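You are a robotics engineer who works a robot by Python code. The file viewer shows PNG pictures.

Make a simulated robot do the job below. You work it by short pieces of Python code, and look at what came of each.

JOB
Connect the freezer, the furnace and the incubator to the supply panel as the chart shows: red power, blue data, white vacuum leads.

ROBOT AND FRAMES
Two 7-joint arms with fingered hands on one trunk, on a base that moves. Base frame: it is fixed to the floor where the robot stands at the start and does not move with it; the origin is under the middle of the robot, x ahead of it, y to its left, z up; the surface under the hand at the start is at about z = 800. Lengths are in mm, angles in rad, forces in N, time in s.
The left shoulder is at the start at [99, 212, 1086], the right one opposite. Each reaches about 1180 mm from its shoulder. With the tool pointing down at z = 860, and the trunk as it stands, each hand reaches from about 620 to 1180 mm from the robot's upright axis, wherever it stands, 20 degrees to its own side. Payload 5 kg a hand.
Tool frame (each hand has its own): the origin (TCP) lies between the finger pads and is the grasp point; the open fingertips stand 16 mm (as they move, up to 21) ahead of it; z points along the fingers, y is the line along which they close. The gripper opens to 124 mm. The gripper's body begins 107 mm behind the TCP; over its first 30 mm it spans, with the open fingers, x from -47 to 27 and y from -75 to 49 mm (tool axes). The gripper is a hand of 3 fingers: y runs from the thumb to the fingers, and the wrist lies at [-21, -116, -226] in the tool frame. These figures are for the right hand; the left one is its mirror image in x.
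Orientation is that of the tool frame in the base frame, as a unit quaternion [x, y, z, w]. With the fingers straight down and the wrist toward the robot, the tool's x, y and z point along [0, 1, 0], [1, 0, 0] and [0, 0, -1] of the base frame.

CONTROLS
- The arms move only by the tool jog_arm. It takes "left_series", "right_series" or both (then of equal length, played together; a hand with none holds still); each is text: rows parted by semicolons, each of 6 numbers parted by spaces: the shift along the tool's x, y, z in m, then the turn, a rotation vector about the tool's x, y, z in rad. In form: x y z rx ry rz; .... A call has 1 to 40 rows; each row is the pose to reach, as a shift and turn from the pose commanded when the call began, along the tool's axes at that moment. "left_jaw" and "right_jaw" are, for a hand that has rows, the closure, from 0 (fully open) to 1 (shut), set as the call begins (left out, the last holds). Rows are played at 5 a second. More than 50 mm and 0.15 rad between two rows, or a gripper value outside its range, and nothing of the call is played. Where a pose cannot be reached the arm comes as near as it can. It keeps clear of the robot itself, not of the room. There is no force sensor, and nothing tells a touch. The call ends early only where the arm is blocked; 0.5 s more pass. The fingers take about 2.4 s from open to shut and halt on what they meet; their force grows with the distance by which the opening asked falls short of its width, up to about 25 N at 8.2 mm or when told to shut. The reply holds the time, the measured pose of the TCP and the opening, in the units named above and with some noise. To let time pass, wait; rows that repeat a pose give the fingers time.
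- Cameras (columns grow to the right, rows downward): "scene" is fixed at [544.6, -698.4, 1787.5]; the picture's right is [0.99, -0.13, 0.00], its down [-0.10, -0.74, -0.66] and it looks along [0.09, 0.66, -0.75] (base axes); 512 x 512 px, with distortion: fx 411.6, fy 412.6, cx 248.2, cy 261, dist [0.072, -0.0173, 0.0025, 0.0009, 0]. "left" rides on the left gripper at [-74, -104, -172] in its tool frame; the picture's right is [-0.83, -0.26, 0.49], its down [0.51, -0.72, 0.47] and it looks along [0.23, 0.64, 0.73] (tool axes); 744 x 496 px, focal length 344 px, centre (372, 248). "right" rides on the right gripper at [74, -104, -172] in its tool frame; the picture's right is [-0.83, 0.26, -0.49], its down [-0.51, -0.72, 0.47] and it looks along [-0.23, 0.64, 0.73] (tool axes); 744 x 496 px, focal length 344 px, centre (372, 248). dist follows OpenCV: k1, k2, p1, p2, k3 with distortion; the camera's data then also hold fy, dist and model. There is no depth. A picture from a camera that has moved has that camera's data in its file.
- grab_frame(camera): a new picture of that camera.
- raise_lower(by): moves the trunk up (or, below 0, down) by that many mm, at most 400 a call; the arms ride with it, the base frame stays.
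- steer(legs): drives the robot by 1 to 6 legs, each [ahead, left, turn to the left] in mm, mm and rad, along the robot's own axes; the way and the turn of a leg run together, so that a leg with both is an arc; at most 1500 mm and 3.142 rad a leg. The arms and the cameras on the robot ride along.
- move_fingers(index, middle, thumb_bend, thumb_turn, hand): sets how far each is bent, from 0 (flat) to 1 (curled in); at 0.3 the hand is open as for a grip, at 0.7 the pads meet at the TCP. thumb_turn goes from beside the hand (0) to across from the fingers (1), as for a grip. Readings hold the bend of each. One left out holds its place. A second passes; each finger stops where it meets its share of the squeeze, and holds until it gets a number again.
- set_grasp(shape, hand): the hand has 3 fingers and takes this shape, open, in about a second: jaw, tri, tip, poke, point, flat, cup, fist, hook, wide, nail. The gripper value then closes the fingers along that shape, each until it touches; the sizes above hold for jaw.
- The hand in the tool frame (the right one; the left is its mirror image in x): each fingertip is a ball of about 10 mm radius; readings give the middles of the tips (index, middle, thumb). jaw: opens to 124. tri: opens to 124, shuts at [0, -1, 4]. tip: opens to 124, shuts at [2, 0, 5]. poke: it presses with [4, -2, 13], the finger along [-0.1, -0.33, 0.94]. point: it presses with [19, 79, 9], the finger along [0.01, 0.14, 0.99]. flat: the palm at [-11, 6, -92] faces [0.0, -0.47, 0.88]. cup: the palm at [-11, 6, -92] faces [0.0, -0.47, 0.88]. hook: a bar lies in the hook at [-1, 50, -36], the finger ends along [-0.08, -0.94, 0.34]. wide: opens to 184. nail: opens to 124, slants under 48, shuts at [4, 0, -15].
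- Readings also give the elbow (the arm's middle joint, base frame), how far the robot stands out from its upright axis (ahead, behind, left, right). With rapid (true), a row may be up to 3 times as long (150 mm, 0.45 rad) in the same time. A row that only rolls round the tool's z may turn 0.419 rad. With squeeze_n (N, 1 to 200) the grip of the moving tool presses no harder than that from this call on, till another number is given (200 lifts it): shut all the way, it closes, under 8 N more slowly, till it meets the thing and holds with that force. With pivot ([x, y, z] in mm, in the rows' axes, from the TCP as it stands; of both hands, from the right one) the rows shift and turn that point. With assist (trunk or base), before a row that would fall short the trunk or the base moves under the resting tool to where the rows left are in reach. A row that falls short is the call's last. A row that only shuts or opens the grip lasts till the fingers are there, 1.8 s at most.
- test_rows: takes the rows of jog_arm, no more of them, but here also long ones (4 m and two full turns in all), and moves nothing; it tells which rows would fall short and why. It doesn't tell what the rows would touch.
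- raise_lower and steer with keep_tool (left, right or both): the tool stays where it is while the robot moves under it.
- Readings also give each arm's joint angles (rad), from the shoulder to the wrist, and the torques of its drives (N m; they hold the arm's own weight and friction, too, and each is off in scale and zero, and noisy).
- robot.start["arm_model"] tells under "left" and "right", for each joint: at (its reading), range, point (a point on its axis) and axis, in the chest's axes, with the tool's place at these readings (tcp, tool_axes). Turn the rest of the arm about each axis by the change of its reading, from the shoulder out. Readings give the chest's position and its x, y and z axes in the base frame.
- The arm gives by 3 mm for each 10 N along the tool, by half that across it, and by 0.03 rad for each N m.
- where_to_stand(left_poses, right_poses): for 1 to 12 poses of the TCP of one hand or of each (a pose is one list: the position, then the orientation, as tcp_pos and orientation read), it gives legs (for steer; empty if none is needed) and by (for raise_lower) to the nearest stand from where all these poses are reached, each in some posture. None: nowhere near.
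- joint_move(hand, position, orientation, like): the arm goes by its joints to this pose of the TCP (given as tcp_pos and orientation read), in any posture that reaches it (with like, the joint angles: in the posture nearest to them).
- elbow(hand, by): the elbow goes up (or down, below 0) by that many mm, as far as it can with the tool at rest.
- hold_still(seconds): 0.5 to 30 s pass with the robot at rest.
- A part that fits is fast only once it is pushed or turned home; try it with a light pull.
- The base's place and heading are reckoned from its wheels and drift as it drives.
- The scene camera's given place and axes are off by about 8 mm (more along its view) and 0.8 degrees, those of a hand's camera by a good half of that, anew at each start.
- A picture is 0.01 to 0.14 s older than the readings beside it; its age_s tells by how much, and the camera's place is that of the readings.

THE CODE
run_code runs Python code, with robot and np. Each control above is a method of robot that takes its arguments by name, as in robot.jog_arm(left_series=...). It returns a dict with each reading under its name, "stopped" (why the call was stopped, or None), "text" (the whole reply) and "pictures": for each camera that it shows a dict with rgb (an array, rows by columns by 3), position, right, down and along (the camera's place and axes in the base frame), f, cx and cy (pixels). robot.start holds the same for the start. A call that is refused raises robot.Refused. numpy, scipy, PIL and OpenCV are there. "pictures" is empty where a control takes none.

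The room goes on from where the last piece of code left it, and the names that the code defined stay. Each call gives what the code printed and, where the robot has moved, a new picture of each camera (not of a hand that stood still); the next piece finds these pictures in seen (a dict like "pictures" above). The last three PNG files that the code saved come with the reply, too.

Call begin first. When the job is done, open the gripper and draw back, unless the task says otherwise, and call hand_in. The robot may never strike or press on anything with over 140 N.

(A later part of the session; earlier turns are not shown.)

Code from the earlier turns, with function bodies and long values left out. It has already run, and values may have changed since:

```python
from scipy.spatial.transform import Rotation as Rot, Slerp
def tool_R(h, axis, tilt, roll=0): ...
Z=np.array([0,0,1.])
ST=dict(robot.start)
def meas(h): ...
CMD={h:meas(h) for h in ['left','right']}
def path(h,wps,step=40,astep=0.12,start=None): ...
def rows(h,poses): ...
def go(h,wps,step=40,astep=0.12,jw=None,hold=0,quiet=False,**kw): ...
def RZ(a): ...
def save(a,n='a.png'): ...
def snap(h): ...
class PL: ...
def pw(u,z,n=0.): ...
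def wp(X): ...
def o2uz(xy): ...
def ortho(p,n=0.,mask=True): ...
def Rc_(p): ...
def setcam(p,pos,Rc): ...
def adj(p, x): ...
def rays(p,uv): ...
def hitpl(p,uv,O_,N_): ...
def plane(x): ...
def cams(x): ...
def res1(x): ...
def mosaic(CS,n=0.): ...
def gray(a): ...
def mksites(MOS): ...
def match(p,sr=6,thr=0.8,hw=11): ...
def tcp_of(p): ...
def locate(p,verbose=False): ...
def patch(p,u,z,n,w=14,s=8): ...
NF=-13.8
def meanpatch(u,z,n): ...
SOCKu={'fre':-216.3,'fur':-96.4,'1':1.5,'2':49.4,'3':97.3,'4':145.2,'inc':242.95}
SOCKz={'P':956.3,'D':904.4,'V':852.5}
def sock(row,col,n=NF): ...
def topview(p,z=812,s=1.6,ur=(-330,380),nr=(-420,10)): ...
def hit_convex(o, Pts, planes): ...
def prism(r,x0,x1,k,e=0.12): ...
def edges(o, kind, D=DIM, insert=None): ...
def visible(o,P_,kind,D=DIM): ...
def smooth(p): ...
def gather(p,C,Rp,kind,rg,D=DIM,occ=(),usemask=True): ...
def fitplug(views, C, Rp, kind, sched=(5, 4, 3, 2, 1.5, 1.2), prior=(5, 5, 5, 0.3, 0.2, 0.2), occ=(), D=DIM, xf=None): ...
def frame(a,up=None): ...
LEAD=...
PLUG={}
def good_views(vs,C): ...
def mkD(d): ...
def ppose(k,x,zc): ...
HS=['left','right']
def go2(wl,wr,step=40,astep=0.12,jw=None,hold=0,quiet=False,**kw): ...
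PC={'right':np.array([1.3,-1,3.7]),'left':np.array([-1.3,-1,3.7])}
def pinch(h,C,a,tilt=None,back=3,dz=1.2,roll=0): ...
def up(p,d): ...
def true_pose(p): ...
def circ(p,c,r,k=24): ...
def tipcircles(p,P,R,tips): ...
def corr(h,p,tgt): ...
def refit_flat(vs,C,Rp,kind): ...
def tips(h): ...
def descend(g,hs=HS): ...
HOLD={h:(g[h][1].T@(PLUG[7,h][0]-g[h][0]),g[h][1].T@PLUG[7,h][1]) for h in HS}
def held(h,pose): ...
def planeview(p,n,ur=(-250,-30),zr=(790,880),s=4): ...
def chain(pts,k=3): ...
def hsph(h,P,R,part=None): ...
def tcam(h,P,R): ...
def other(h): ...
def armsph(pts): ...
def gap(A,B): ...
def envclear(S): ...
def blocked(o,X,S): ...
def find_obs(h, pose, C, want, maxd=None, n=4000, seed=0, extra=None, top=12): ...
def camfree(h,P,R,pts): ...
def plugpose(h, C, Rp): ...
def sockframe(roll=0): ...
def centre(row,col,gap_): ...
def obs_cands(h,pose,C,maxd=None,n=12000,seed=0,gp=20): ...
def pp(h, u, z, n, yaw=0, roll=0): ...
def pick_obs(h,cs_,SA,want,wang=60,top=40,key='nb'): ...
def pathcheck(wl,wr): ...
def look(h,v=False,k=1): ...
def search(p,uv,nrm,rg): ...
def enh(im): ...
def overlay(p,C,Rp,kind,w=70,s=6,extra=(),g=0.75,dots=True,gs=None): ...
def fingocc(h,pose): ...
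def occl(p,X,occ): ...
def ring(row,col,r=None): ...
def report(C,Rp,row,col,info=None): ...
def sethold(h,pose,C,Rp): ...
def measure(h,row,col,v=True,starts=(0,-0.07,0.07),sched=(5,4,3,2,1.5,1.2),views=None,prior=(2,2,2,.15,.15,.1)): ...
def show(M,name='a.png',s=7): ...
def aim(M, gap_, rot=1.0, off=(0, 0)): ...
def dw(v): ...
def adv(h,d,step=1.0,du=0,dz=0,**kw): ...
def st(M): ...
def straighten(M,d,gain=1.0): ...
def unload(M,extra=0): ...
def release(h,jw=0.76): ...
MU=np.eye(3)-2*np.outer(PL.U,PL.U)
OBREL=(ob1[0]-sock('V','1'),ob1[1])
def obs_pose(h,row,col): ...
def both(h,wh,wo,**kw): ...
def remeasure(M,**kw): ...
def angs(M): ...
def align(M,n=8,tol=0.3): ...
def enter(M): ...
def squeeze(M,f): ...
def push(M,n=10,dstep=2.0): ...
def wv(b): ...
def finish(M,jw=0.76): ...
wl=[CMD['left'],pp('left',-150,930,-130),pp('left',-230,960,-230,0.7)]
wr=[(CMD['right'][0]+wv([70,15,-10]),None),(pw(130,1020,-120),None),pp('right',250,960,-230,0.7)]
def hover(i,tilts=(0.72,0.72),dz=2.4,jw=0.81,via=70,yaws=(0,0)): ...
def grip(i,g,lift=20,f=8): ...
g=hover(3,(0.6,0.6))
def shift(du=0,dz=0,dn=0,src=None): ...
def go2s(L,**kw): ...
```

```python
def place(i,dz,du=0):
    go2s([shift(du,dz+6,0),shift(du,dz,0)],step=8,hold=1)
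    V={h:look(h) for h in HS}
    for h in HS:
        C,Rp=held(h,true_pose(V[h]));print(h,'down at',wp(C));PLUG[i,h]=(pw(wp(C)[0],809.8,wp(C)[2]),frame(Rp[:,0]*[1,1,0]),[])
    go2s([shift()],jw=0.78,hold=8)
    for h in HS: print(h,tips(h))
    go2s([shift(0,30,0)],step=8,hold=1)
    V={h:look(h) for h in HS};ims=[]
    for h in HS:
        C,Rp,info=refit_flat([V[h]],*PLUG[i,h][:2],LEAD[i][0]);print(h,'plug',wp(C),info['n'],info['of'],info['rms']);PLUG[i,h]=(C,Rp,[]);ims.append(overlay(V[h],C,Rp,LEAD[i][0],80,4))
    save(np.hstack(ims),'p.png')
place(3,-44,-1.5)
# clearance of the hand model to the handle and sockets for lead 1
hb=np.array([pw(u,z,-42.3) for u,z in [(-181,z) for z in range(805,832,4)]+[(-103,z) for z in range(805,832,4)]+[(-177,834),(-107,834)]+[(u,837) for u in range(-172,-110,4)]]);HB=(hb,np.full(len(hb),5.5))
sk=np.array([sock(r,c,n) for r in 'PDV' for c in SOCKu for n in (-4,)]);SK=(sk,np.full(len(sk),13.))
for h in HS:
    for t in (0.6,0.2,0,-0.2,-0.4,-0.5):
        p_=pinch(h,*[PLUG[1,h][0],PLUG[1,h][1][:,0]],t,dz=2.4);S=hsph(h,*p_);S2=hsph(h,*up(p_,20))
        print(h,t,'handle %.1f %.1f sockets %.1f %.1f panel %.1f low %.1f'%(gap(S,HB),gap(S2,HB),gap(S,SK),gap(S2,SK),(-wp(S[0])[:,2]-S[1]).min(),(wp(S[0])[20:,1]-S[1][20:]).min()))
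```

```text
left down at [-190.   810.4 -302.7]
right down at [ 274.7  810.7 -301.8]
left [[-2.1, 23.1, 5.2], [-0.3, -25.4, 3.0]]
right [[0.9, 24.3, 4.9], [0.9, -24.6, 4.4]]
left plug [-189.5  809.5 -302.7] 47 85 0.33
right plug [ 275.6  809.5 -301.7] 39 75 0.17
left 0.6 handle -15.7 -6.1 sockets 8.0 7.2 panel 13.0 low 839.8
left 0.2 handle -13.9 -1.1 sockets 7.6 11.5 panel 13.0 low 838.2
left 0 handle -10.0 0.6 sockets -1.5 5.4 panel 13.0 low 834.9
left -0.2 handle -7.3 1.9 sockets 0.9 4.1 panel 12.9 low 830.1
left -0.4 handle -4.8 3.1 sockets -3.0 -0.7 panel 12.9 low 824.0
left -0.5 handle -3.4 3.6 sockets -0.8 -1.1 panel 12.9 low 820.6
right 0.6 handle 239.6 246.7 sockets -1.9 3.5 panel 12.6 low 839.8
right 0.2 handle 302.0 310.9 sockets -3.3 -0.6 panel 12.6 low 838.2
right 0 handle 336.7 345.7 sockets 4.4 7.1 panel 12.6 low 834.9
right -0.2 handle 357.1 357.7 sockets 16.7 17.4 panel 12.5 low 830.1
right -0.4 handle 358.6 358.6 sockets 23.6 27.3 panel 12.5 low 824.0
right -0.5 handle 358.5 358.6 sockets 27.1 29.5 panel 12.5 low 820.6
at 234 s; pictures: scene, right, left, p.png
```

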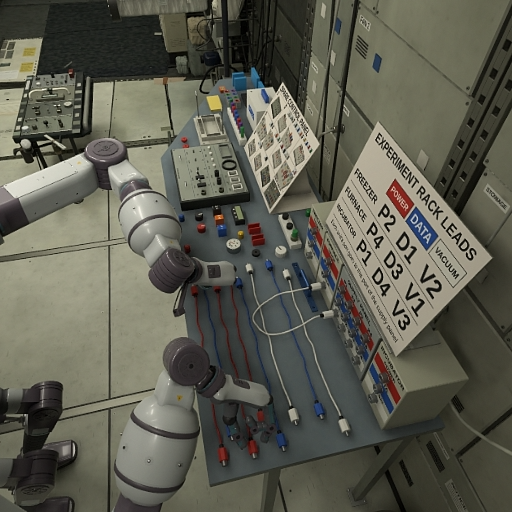

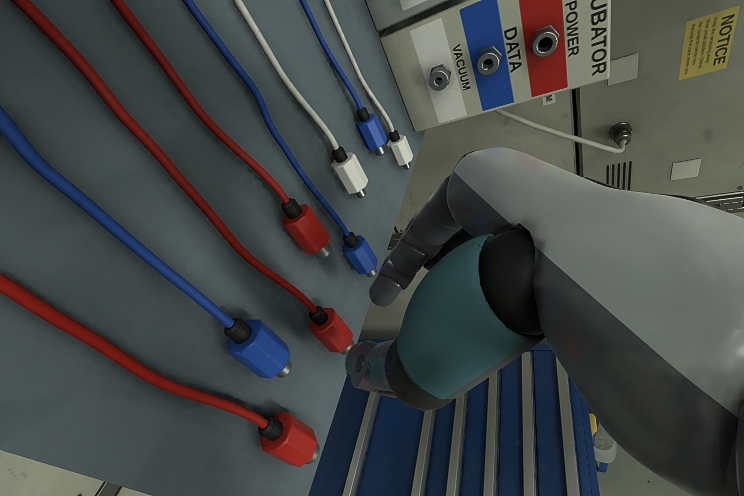

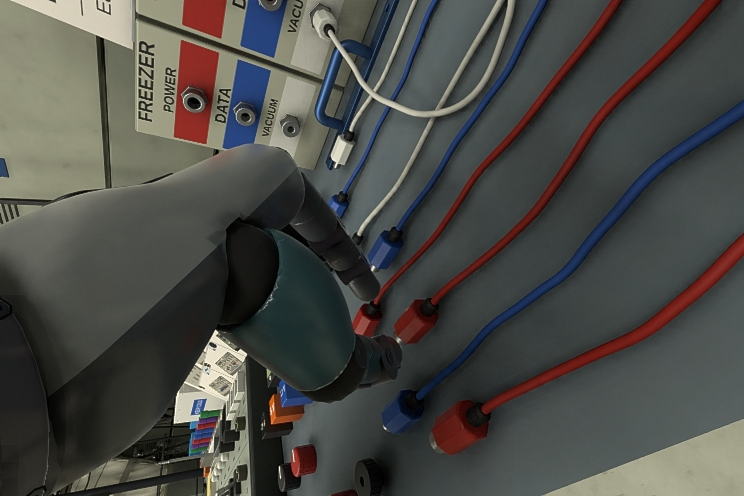

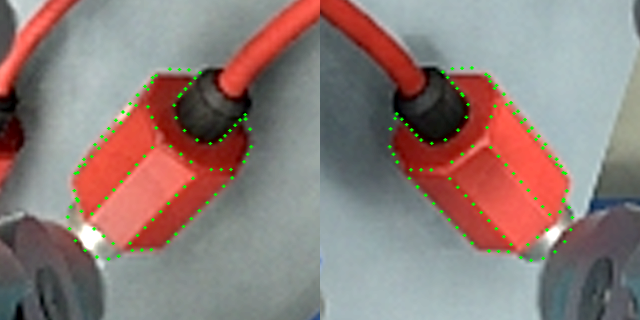

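```python
best=[]
h='left';C,Rp=PLUG[1,h][:2]
for back in (0,-4,-7):
  for t in np.arange(-0.5,0.7,0.1):
    for roll in (-0.12,0,0.12):
      for yaw in (0,0.2,0.35,0.5):
        a=RZ(yaw)@Rp[:,0];R=tool_R(h,a,t,roll);P=C-Rp[:,0]*back+Z*3.2-R@PC[h]
        c=min(min(gap(hsph(h,P+Z*d,R),HB),gap(hsph(h,P+Z*d,R),SK)) for d in (0,10,20,35))
        best.append((round(c,1),back,round(t,1),roll,yaw,round(((R@[-1.5,22,5])-(R@[0,-22,3]))[2],1)))
for yw in (0,0.2,0.35,0.5):
    print(sorted([b for b in best if b[4]==yw],reverse=True)[:4])
```

```text
[(np.float64(6.8), -7, np.float64(-0.5), -0.12, 0, np.float64(4.2)), (np.float64(5.5), -7, np.float64(-0.4), -0.12, 0, np.float64(4.0)), (np.float64(4.2), -4, np.float64(-0.5), -0.12, 0, np.float64(4.2)), (np.float64(4.1), -7, np.float64(-0.3), -0.12, 0, np.float64(3.8))]
[(np.float64(12.2), -7, np.float64(-0.5), -0.12, 0.2, np.float64(4.2)), (np.float64(11.1), -7, np.float64(-0.4), -0.12, 0.2, np.float64(4.0)), (np.float64(9.7), -4, np.float64(-0.5), -0.12, 0.2, np.float64(4.2)), (np.float64(9.6), -7, np.float64(-0.3), -0.12, 0.2, np.float64(3.8))]
[(np.float64(15.5), -7, np.float64(-0.5), -0.12, 0.35, np.float64(4.2)), (np.float64(15.0), -7, np.float64(-0.4), -0.12, 0.35, np.float64(4.0)), (np.float64(13.9), -7, np.float64(-0.3), -0.12, 0.35, np.float64(3.8)), (np.float64(13.6), -7, np.float64(-0.5), 0, 0.35, np.float64(-1.0))]
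[(np.float64(18.3), -7, np.float64(-0.4), -0.12, 0.5, np.float64(4.0)), (np.float64(18.2), -7, np.float64(-0.5), 0, 0.5, np.float64(-1.0)), (np.float64(18.2), -7, np.float64(-0.5), -0.12, 0.5, np.float64(4.2)), (np.float64(18.1), -7, np.float64(-0.5), 0.12, 0.5, np.float64(-6.3))]
at 234 s; pictures: none, as the robot has not moved
```

```python
C,Rp=PLUG[1,'left'][:2];R=tool_R('left',RZ(0.2)@Rp[:,0],-0.4,-0.06)
g={'left':(C+Rp[:,0]*4+Z*2.8-R@PC['left'],R),'right':pinch('right',PLUG[1,'right'][0],PLUG[1,'right'][1][:,0],-0.2,back=1,dz=2.4)}
print(min(min(gap(hsph('left',*up(g['left'],d)),HB),gap(hsph('left',*up(g['left'],d)),SK)) for d in (0,10,20,35)))
def off(p,du=0,dz=0,dn=0): return (p[0]+wv([du,dz,dn]),p[1])
wl=[up(CMD['left'],50),off(g['left'],0,80,-70),off(g['left'],0,45,-25),up(g['left'],22)]
wr=[up(CMD['right'],50),off(g['right'],0,80,-70),off(g['right'],0,45,-25),up(g['right'],22)]
both('left',wl,wr,jw=0.8,hold=2)
V={h:look(h,True) for h in HS}
save(np.hstack([overlay(V[h],*PLUG[1,h][:2],'V',130,4.5) for h in HS]))
```

```text
7.935040834634279
gaps [[86.0, 230.0], [86.0, 83.0], [355.0, 38.0], [355.0, 13.0]] every row is in reach every row is in reach
locate left 69 0.04 [-0.8  0.4  0.  -1.7 -0.2 -0.4]
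locate right 39 0.03 [-0.9 -0.6 -0.  -2.  -0.1 -1.5]
at 239 s; pictures: scene, right, left, a.png
```

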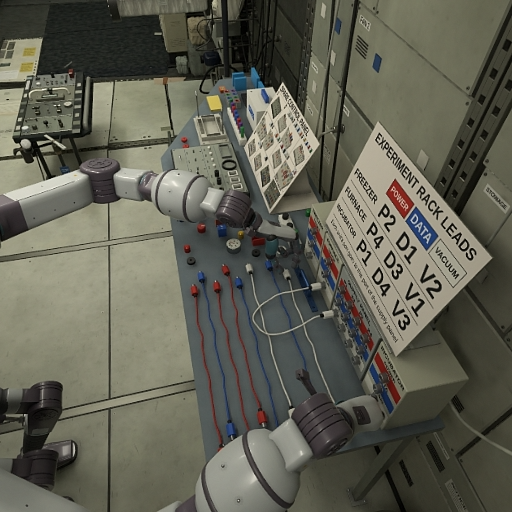

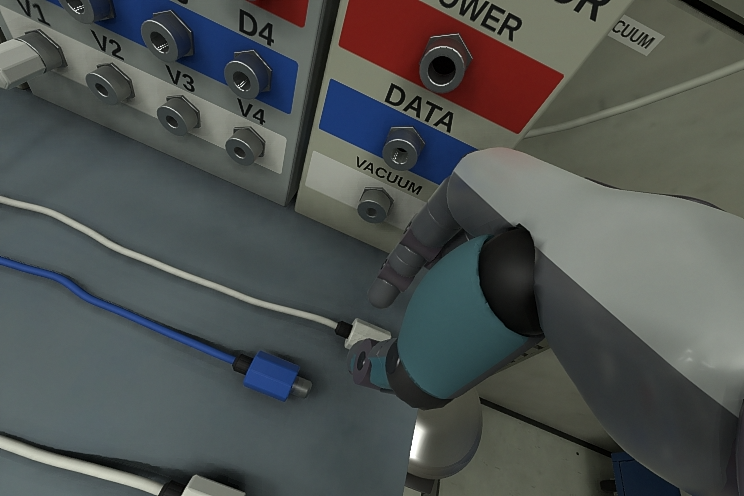

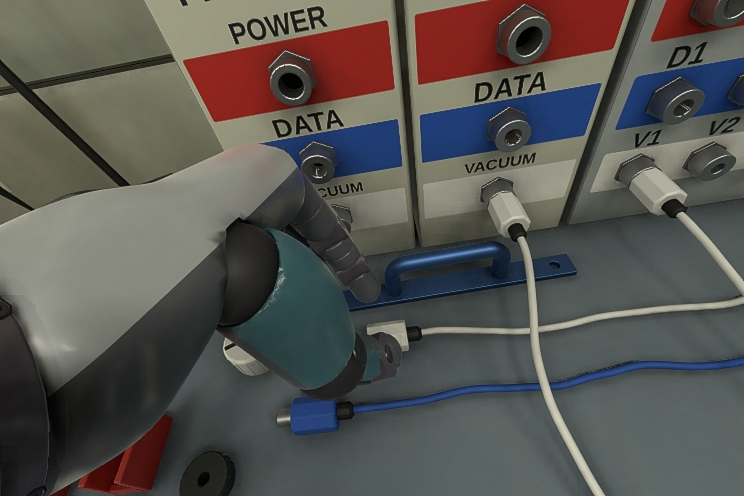

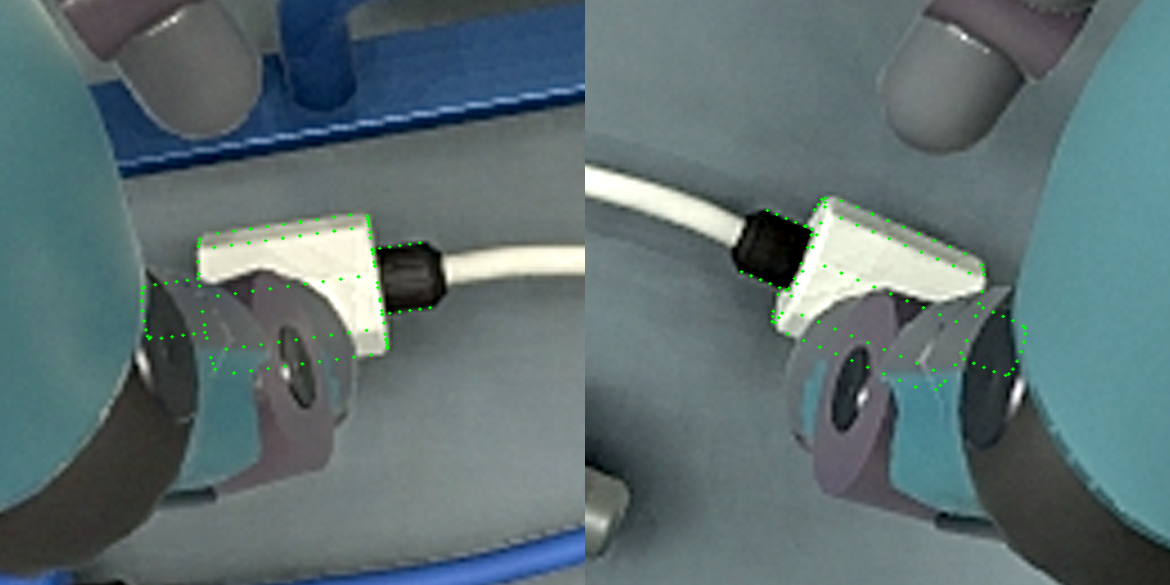

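```python
grip(1,g,lift=12,f=6)
```

```text
left n 60 off [-0.9  2.8 -1.1] [[-1.7, 22.3, 5.3], [-0.7, -21.4, 3.7]]
right n 34 off [-1.4  1.1 -0.1] [[1.5, 21.8, 4.9], [0.6, -23.2, 3.5]]
left [[-2.1, 17.0, 4.5], [0.4, -19.3, 4.5]] 14.8
right [[2.9, 15.7, 4.2], [1.5, -20.3, 2.4]] 16.3
at 245 s; pictures: scene, right, left, g.png
```

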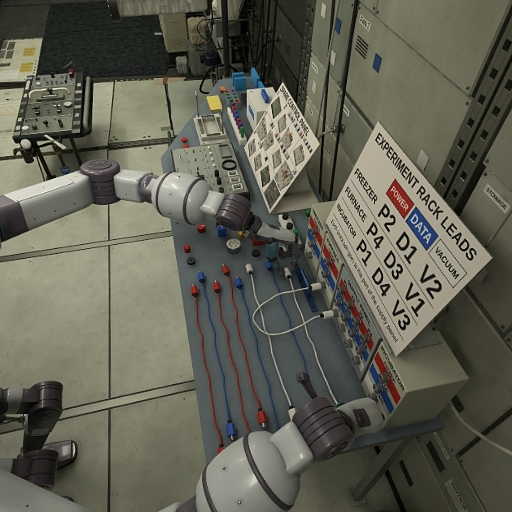

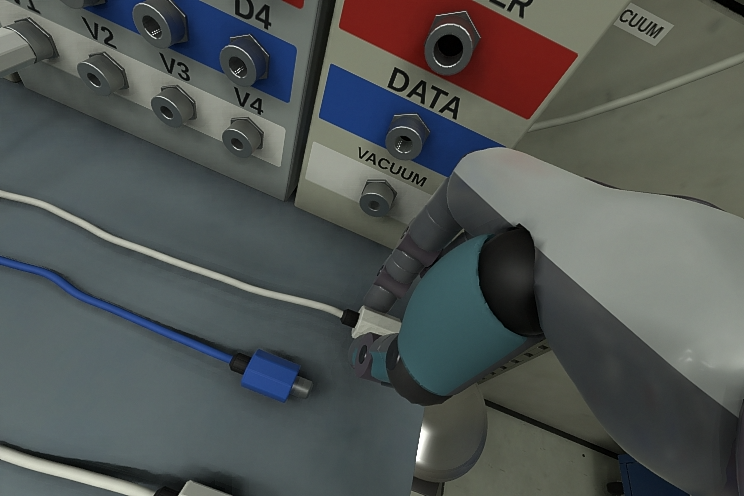

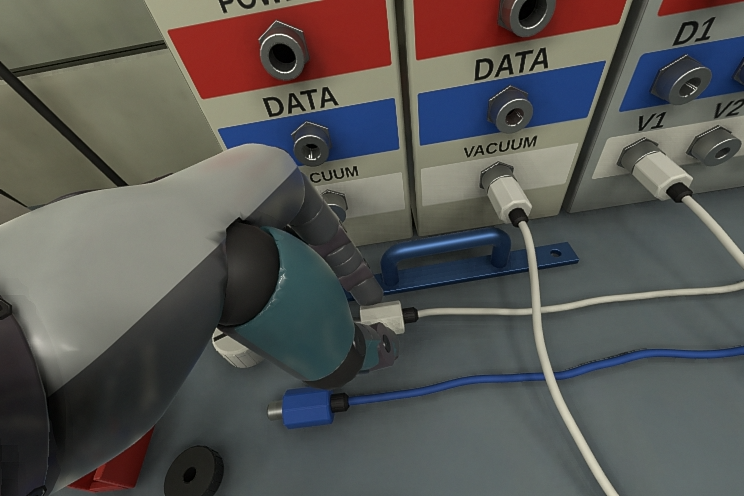

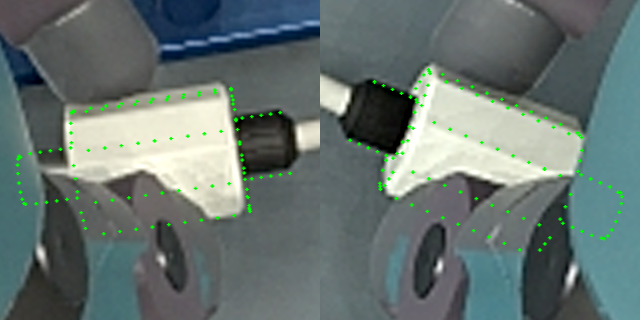

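```python
go2s([shift(1,14,-15),shift(1,16,-78)],step=10,hold=1)
place(1,-29,-0.5)
g=hover(1,via=60)
```

```text
left down at [-190.3  810.  -160.3]
right down at [ 275.1  809.5 -160.1]
left [[-1.4, 23.3, 5.1], [-0.3, -25.1, 3.2]]
right [[2.9, 20.4, 5.1], [0.8, -26.7, 3.4]]
left plug [-190.9  809.7 -157.7] 25 33 0.13
right plug [ 275.2  809.7 -159.4] 4 7 0.13
gaps [[61.0, 86.0], [61.0, 86.0]] every row is in reach every row is in reach
left sites 44 plug [-192.3  809.7 -157.4] shift [-1.4  0.   0.3] yaw -1.0 58 99 0.27 [[-2.1, 20.4, 4.8], [0.5, -23.3, 3.0]]
right sites 49 plug [ 274.8  809.7 -159.1] shift [-0.4  0.   0.3] yaw -0.8 48 85 0.19 [[2.0, 22.0, 4.5], [0.4, -22.4, 3.9]]
at 258 s; pictures: scene, right, left, p.png, h.png
```

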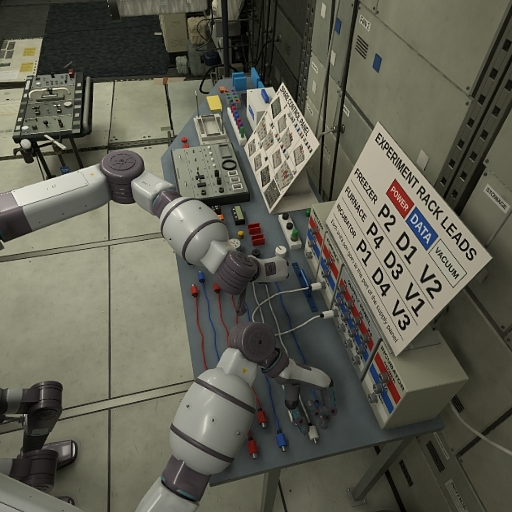

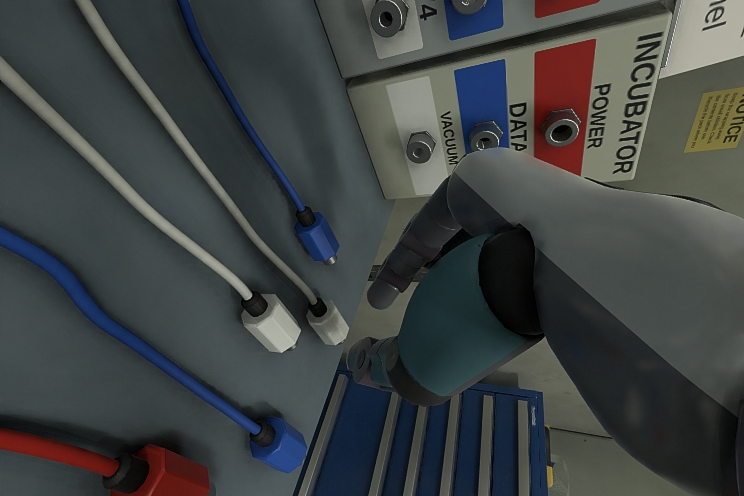

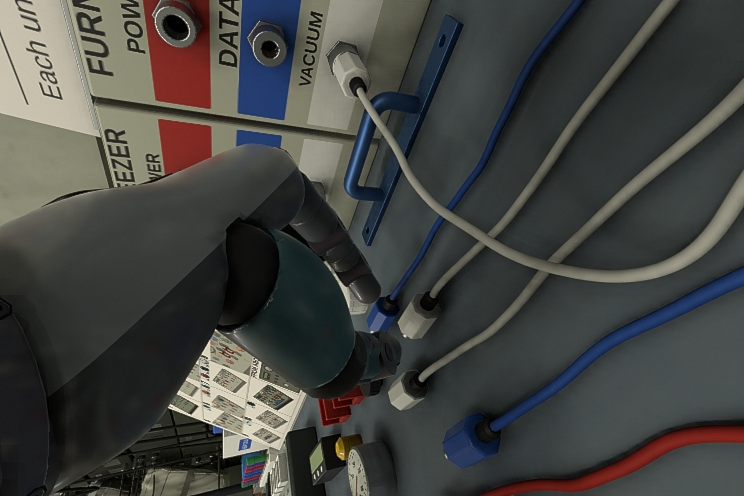

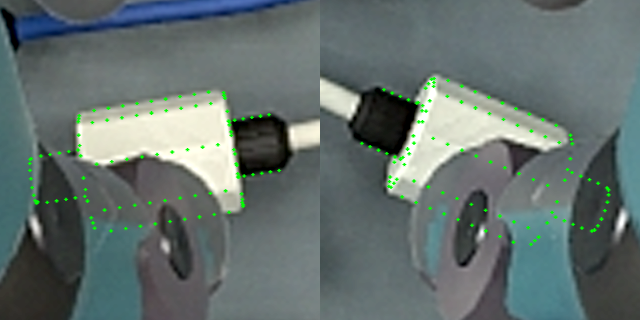

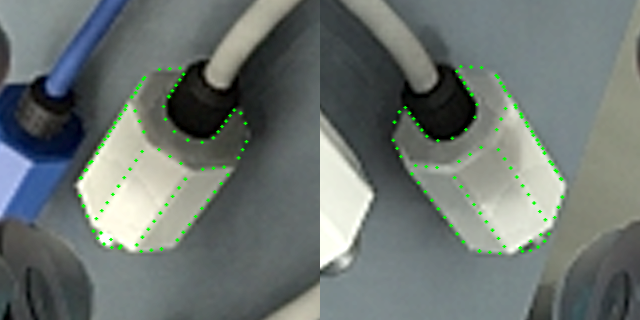

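```python
grip(1,g,lift=25)
go2s([shift(1,15,-40),shift(3,35,-110)],step=12,hold=1)
DONE=[('V','1'),('V','fur')]
def obstacles():
    A=[(sock(r,c,-3),13.) for r in 'PDV' for c in SOCKu]
    for r,c in DONE: A+=[(sock(r,c,n),10.4) for n in (-18,-24,-30,-35)]+[(sock(r,c,-45),5.)]
    A+=[(x,5.5) for x in hb]
    return np.array([a[0] for a in A]),np.array([a[1] for a in A])
def clearance(h,row,col,roll,tilt=0.66):
    OB=obstacles();keep=np.linalg.norm(wp(OB[0])[:,:2]-wp(sock(row,col))[:2],axis=1)>5;OB=(OB[0][keep],OB[1][keep]);out=[]
    for gp_ in (-12,-5,3,15):
        R=tool_R(h,PL.N,tilt,roll);P=centre(row,col,gp_)-PL.N*3+R@[0,0,0]+Rot.from_rotvec(PL.N*roll).apply(Z*3)-R@PC[h];out.append(gap(hsph(h,P,R),OB))
    return round(min(out),1)
for roll in (-0.3,-0.15,0,0.15,0.3): print(roll,clearance('right','V','2',roll),clearance('left','V','fre',roll))
```

```text
left n 41 off [-0.3  0.9 -1.3] [[-2.1, 20.4, 4.8], [0.5, -23.3, 3.0]]
right n 53 off [-0.2  0.9 -0.6] [[2.0, 22.0, 4.5], [0.4, -22.4, 3.9]]
left [[-1.8, 16.3, 5.3], [-0.1, -18.1, 3.0]] 17.9
right [[1.6, 17.7, 6.3], [-0.3, -17.8, 4.5]] 11.6
-0.3 -8.5 7.8
-0.15 -5.2 10.4
0 -0.6 12.9
0.15 4.2 9.3
0.3 7.8 4.2
at 267 s; pictures: scene, right, left, g.png
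```

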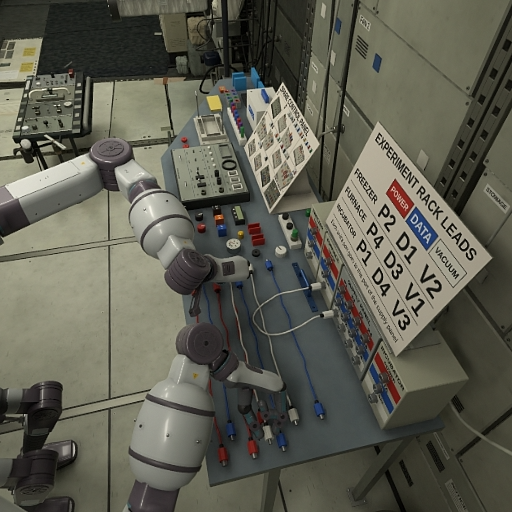

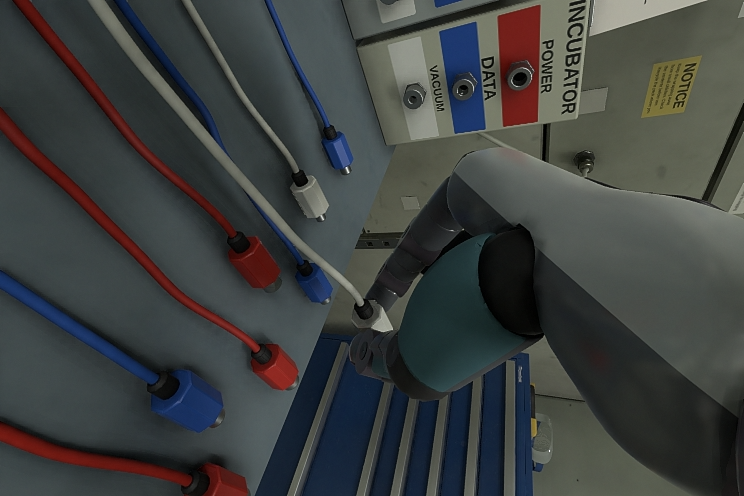

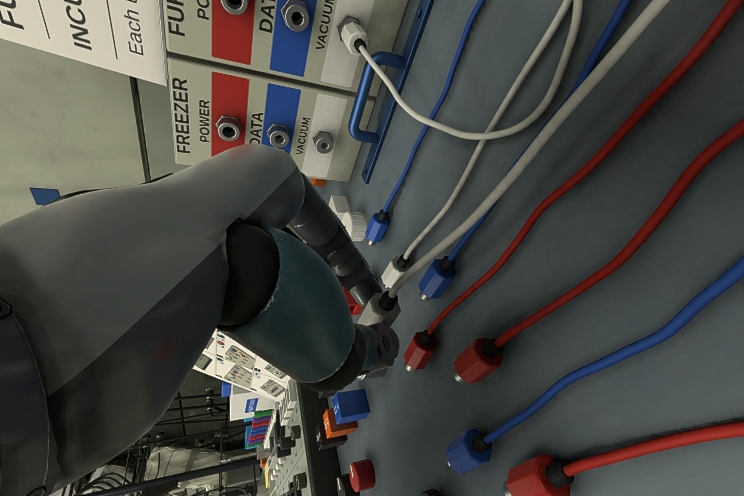

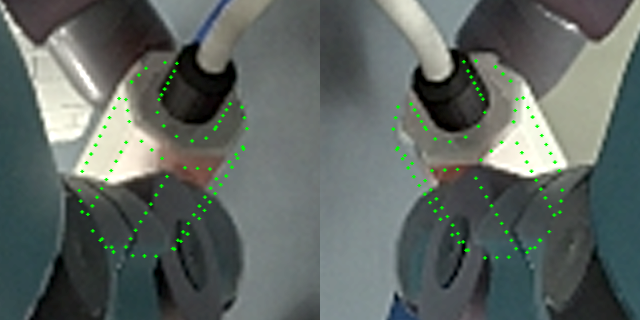

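```python
def hroll(h):
    R=tool_R(h,PL.N,0.72);Rp=R@HOLD[h][1];return np.arctan2(Rp[:,1]@PL.Z,Rp[:,1]@PL.U)
def pp(h,u,z,n,yaw=0,roll=0):
    sg=1 if h=='left' else -1
    return plugpose(h,pw(u,z,n),RZ(sg*yaw)@sockframe(roll+hroll(h)))
def pre_pose(h,row,col,gp_,roll,dz=0): return pp(h,SOCKu[col],SOCKz[row]+dz,NF-gp_-22.8,0,roll)
def obs_pose(h,row,col,roll=0):
    d,R=OBREL
    if h=='left': d=MU@d;R=MU@R@np.diag([-1.,1,1])
    Q=Rot.from_rotvec(PL.N*roll).as_matrix();return sock(row,col)+Q@d,Q@R
def carry(uc,z=965,n=-240,half=115):
    ul,ur=wp(held('left',CMD['left'])[0])[0],wp(held('right',CMD['right'])[0])[0];u0=(ul+ur)/2;n0=wp(CMD['left'][0])[2]
    def w(t,hf,zz,nn,yaw): c=u0+(uc-u0)*t;return pp('left',c-hf,zz,nn,yaw),pp('right',c+hf,zz,nn,yaw)
    W=[w(0,195,z-50,n0,1.4),w(0.5,155,z,(n0+n)/2,0.8),w(1,half,z,n,0)]
    return both('left',[a for a,b in W],[b for a,b in W],step=25,astep=0.1)
def first(h,row,col,roll,gp_=10,dz=3):
    ho=other(h);sg=1 if h=='right' else -1;u,z=SOCKu[col],SOCKz[row];ob=obs_pose(h,row,col,roll)
    wh=[pp(h,u+sg*20,z+40,-140,0,roll),pp(h,u,z+12,-80,0,roll),pre_pose(h,row,col,gp_,roll,dz)]
    wo=[pp(ho,u-sg*175,z+110,-150),off(ob,-sg*25,0,-30),ob]
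    if not both(h,wh,wo): return None
    M=measure(h,row,col,starts=(0,-0.07,0.07,-0.14),sched=(6,5,4,3,2,1.5,1.2));st(M);show(M);return M
if carry(-50): M=first('right','V','2',0.3)
```

```text
gaps [[27.0, 198.0], [27.0, 208.0], [78.0, 223.0]] every row is in reach every row is in reach
gaps [[87.0, 132.0], [37.0, 72.0], [43.0, 39.0]] left hand would fall short: row 5 (row 5: the arm would meet the other arm; short by 16.0 mm and 0.0 rad; the last pose is in reach with the trunk moved by -50.0 mm; with assist the robot looks for a  every row is in reach
NOT MOVED
at 272 s; pictures: scene, right, left
```

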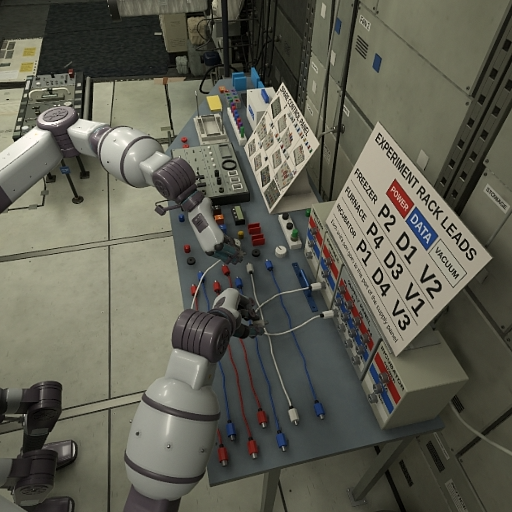

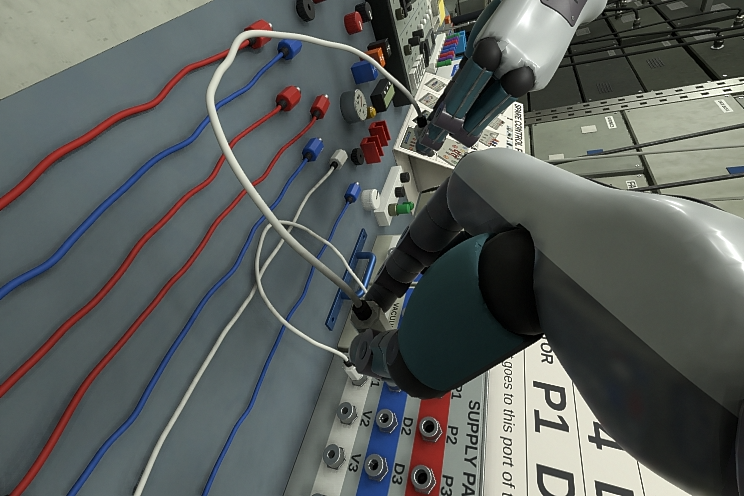

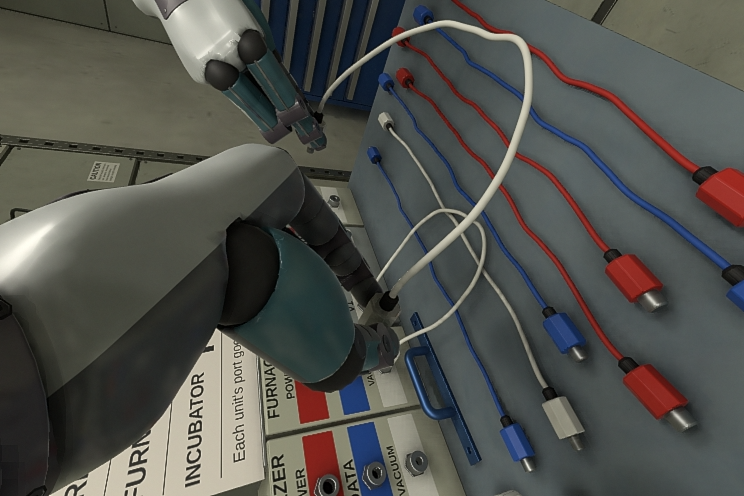

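```python
def plan2(wl,wr,step,astep):
    ps={h:[] for h in HS};cur=dict(CMD)
    for a,b in zip(wl,wr):
        seg={'left':a,'right':b};n=max(len(path(h,[seg[h]],step,astep,cur[h])) for h in HS)
        for h in HS:
            P,R=cur[h];P1,R1=seg[h];P1=np.array(P1,float);R1=R if R1 is None else R1;rv=Rot.from_matrix(R1@R.T).as_rotvec()
            ps[h]+=[(P+(P1-P)*i/n,Rot.from_rotvec(rv*i/n).as_matrix()@R) for i in range(1,n+1)];cur[h]=(P1,R1)
    return ps
def both(h,wh,wo,**kw):
    wl,wr=(wh,wo) if h=='left' else (wo,wh)
    pc=pathcheck(wl,wr);ps=plan2(wl,wr,60,0.2)
    t=robot.test_rows(left_series=rows('left',ps['left'][:40]),right_series=rows('right',ps['right'][:40]))['text']
    bad='short' in t
    print('gaps',pc,t[:500] if bad else 'reach ok')
    if min(p[0] for p in pc)<kw.pop('mingap',10) or bad: print('NOT MOVED');return False
    return go2(wl,wr,**{'step':20,'astep':0.08,'hold':1,'quiet':True,**kw})
M=first('right','V','2',0.3)
```

```text
gaps [[87.0, 132.0], [37.0, 72.0], [43.0, 39.0]] reach ok
sites 34 97 tip (u,z,n) -3.39 5.46 -10.17  yaw -0.2 pitch 3.0 roll 10.8 63 128 0.28
   arm off [-1.3  0.6 -0.3] in hand [0.9 1.  8.3] tips [[1.6, 17.7, 6.3], [1.7, -18.2, 3.8]]
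at 277 s; pictures: scene, right, left, a.png
```

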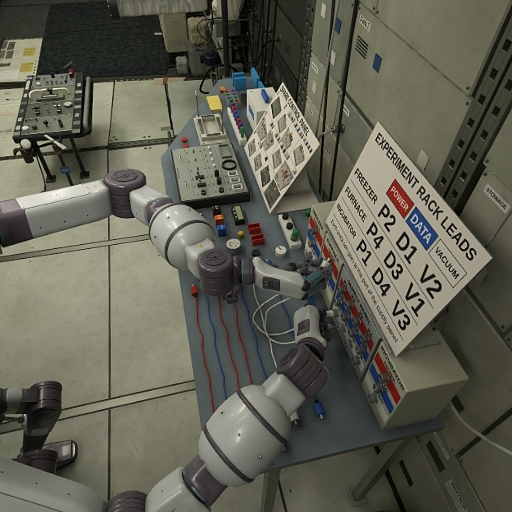

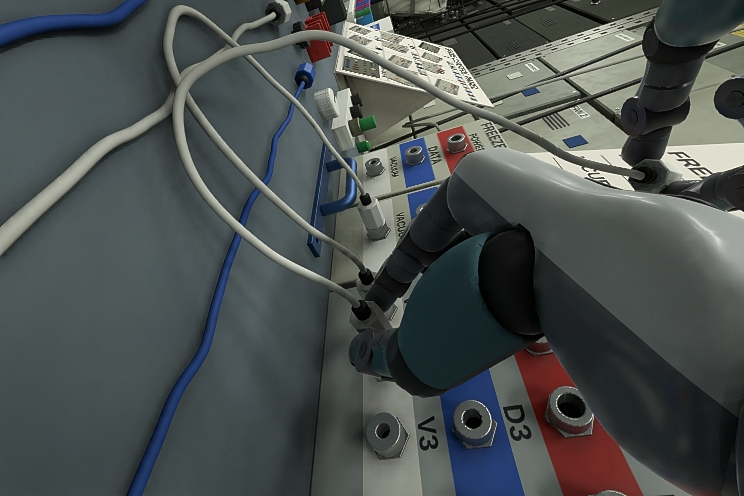

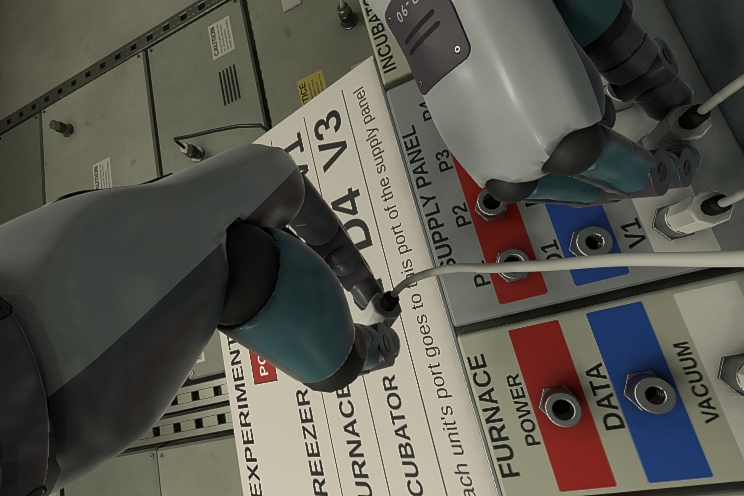

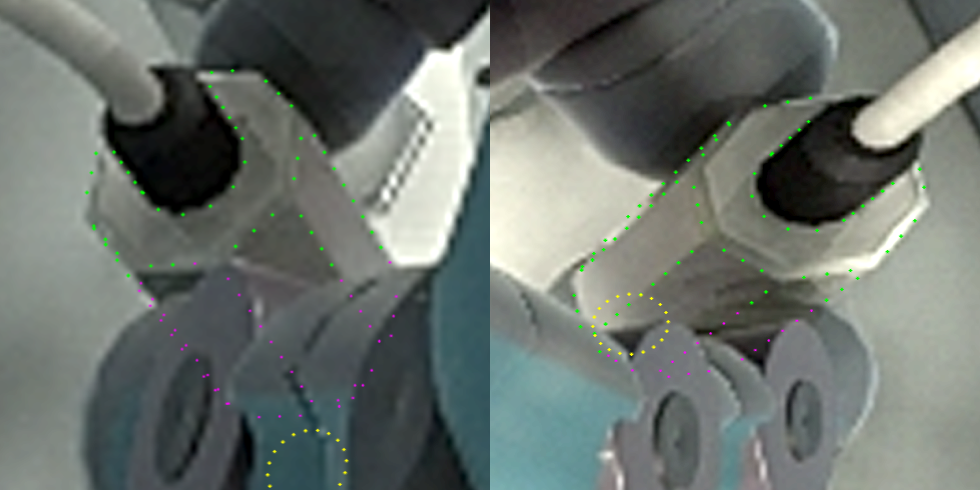

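```python
def straighten(M,d,gain=1.0):
    a=dw(M['Rp'][:,0]);h=M['h'];sg=1 if h=='right' else -1
    y=CMD[h][1][:,1]-PL.N*(CMD[h][1][:,1]@PL.N);y/=np.linalg.norm(y);upv=np.cross(PL.N,y)*sg   # the hand's own side and up
    ff=dw(-0.25*d*y-0.33*d*upv)
    return adv(h,d,du=gain*a[0]*25+ff[0],dz=gain*a[1]*25+ff[1])
def insert(M):
    h=M['h'];M,ok=align(M,10)
    if not ok: print('not aligned');show(M);return M,False
    base=dw(M['pose'][0]-CMD[h][0]);ld=lambda M:-(dw(M['pose'][0]-CMD[h][0])-base)[2]
    adv(h,-M['d'][2]+2.0,du=-0.7*M['d'][0],dz=-0.7*M['d'][1]);M=remeasure(M)
    for i in range(5):
        print('   load %.1f'%ld(M),'in hand',HOLD[h][0])
        if M['d'][2]>2.9: break
        if np.abs(M['d'][:2]).max()>1.3 or np.abs(angs(M)).max()>7 or ld(M)>3.5: print('does not enter');M['base']=base;show(M);return M,False
        straighten(M,1.4,0.8);M=remeasure(M)
    else:
        print('slow entry');M['base']=base;show(M);return M,False
    M=squeeze(M,13);M['base']=base
    M,ok=push(M,12);show(M);return M,ok
M,ok=insert(M);print(ok)
```

```text
sites 43 99 tip (u,z,n) 0.81 -0.57 -2.82  yaw -0.3 pitch 0.3 roll 10.9 59 128 0.31
sites 46 94 tip (u,z,n) 0.28 0.31 -1.36  yaw -0.5 pitch 0.1 roll 10.6 64 128 0.27
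sites 45 94 tip (u,z,n) 0.22 0.30 -1.26  yaw -0.4 pitch 0.1 roll 10.6 65 128 0.22
sites 47 93 tip (u,z,n) -0.01 -0.47 0.43  yaw -0.2 pitch -2.4 roll 10.6 80 128 0.22
   load 1.4 in hand [1.1 1.  8.5]
sites 42 96 tip (u,z,n) 0.03 -0.39 1.43  yaw 0.0 pitch 0.0 roll 11.7 70 134 0.25
   load 0.8 in hand [1.6 1.3 7.4]
sites 44 97 tip (u,z,n) -0.63 -0.61 2.70  yaw -1.4 pitch 2.0 roll 12.8 77 132 0.25
   load 1.1 in hand [1.6 1.8 7.7]
sites 47 96 tip (u,z,n) 0.34 -0.41 2.73  yaw 0.7 pitch 0.9 roll 11.1 70 135 0.27
   load 1.8 in hand [2.  1.2 7.1]
sites 44 97 tip (u,z,n) -0.41 -0.45 3.07  yaw -1.0 pitch 1.2 roll 12.4 78 134 0.23
   load 2.9 in hand [2.  1.6 7.3]
sites 43 97 tip (u,z,n) 0.32 -0.50 3.57  yaw -0.2 pitch 1.0 roll 10.7 71 133 0.2
sites 44 97 tip (u,z,n) 0.31 -0.47 4.58  yaw -0.1 pitch 0.5 roll 10.9 74 135 0.25
   load 2.8 in hand [2.3 1.2 6.6]
sites 42 96 tip (u,z,n) 0.09 -0.17 5.58  yaw -1.1 pitch 1.3 roll 10.7 75 134 0.2
   load 3.8 in hand [2.2 1.5 6.5]
sites 44 96 tip (u,z,n) 0.14 -0.43 5.84  yaw -0.4 pitch 0.3 roll 12.0 80 136 0.3
   load 4.8 in hand [2.9 1.5 6.2]
sites 41 95 tip (u,z,n) 0.17 -0.28 9.45  yaw -0.3 pitch 1.7 roll 11.4 76 134 0.31
   load 4.1 in hand [2.2 1.8 6.7]
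sites 45 95 tip (u,z,n) 0.23 -0.54 10.03  yaw -0.2 pitch 0.3 roll 9.7 84 136 0.25
   load 5.2 in hand [2.3 1.7 6.4]
sites 45 95 tip (u,z,n) 0.05 -0.42 10.52  yaw 0.0 pitch 0.1 roll 9.9 85 136 0.27
   load 6.2 in hand [2.6 1.8 6.1]
sites 44 95 tip (u,z,n) 0.17 -0.61 10.37  yaw 0.5 pitch -0.6 roll 10.6 81 140 0.26
   load 7.1 in hand [3.8 1.4 5.4]
True
at 295 s; pictures: scene, right, a.png
```

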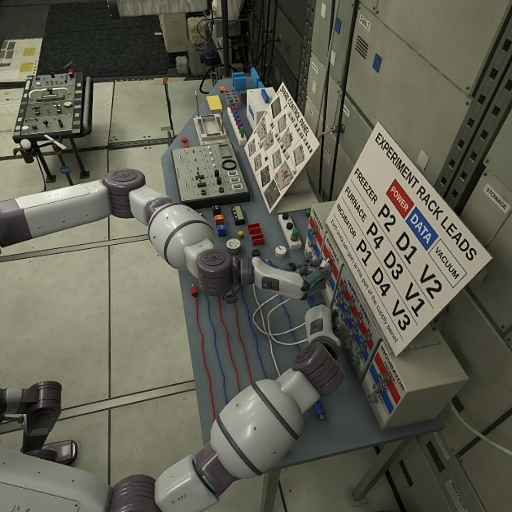

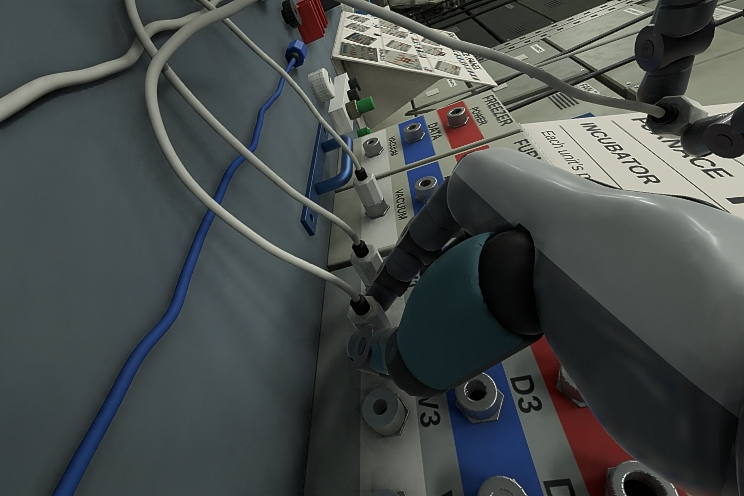

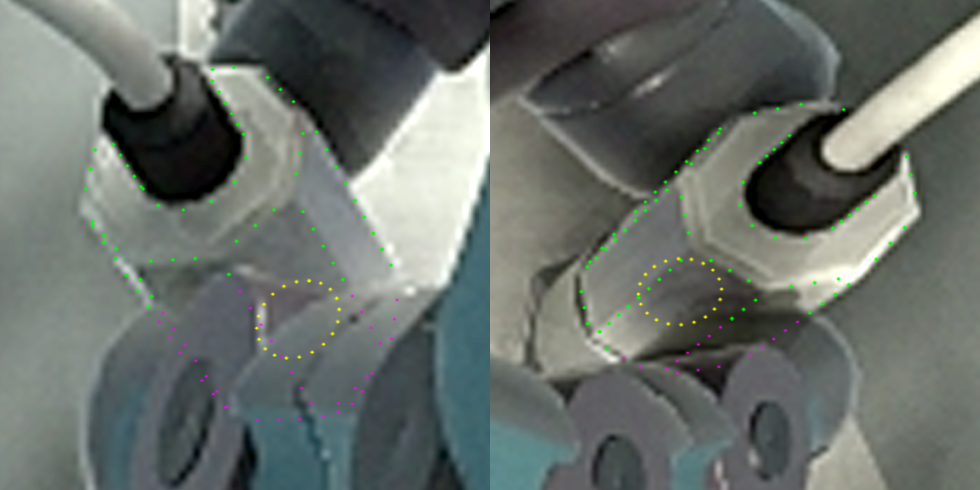

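```python
def release(h,jw=0.78):
    ho=other(h);sg=1 if h=='right' else -1
    go(ho,[off(CMD[ho],-sg*45,10,-15)],step=20,quiet=True)
    go(h,[CMD[h]],jw=jw,hold=8,quiet=True);print('released',tips(h))
    P,R=CMD[h]
    return go(h,[(P-R[:,2]*20-PL.N*5,None),(P-R[:,2]*42-PL.N*30,None)],step=8,quiet=True)
def finish(M,jw=0.78):
    h=M['h'];sg=1 if h=='right' else -1;d0=M['d'][2];Pn=M['pose'][0]-wv(M['base'])
    go(h,[(Pn,None),(Pn+wv([-0.8*sg,0.9,-2.5]),None)],step=2,hold=1,quiet=True);M2=remeasure(M);print('pull: depth %.2f -> %.2f'%(d0,M2['d'][2]))
    go(h,[(Pn,None)],step=2,quiet=True)
    if M2['d'][2]<d0-0.8: return False
    DONE.append((M['row'],M['col']))
    return release(h,jw)
def second(h,row,col,roll,gp_=12,dz=8):
    ho=other(h);sg=1 if h=='right' else -1;u,z=SOCKu[col],SOCKz[row];ob=obs_pose(h,row,col,roll);uo=wp(CMD[ho][0])[0];uh=wp(CMD[h][0])[0]
    u1=uo+sg*210 if sg*(u-uo)<210 else u-sg*10
    wh=[(pw((uh+u1)/2+sg*20,z+170,-130),CMD[h][1]),pp(h,u1,z+70,-140,0,roll),pp(h,u,z+25,-90,0,roll),pre_pose(h,row,col,gp_,roll,dz)]
    wo=[off(CMD[ho],-sg*25,15,-20),(pw(min(uo*sg,(u-sg*210)*sg)*sg,z+150,-130),CMD[ho][1]),off(ob,-sg*55,0,-30),ob]
    if not both(h,wh,wo): return None
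    M=measure(h,row,col,starts=(0,-0.07,0.07,-0.14),sched=(6,5,4,3,2,1.5,1.2));st(M);show(M);return M
if finish(M): M=second('left','V','fre',0,dz=12)
```

```text
sites 43 94 tip (u,z,n) 0.25 -0.53 10.19  yaw 0.4 pitch -0.7 roll 10.7 83 135 0.3
pull: depth 10.37 -> 10.19
released [[2.1, 23.5, 5.0], [0.7, -25.0, 4.2]]
gaps [[38.0, 59.0], [96.0, 91.0], [53.0, 74.0], [43.0, 40.0]] reach ok
sites 44 91 tip (u,z,n) -0.57 13.28 -13.39  yaw -0.9 pitch 3.8 roll 4.5 77 147 0.22
   arm off [-1.5 -0.3 -0. ] in hand [-2.3  0.2  7.1] tips [[-1.8, 16.3, 5.3], [-0.4, -17.6, 3.7]]
at 313 s; pictures: scene, right, left, a.png
```

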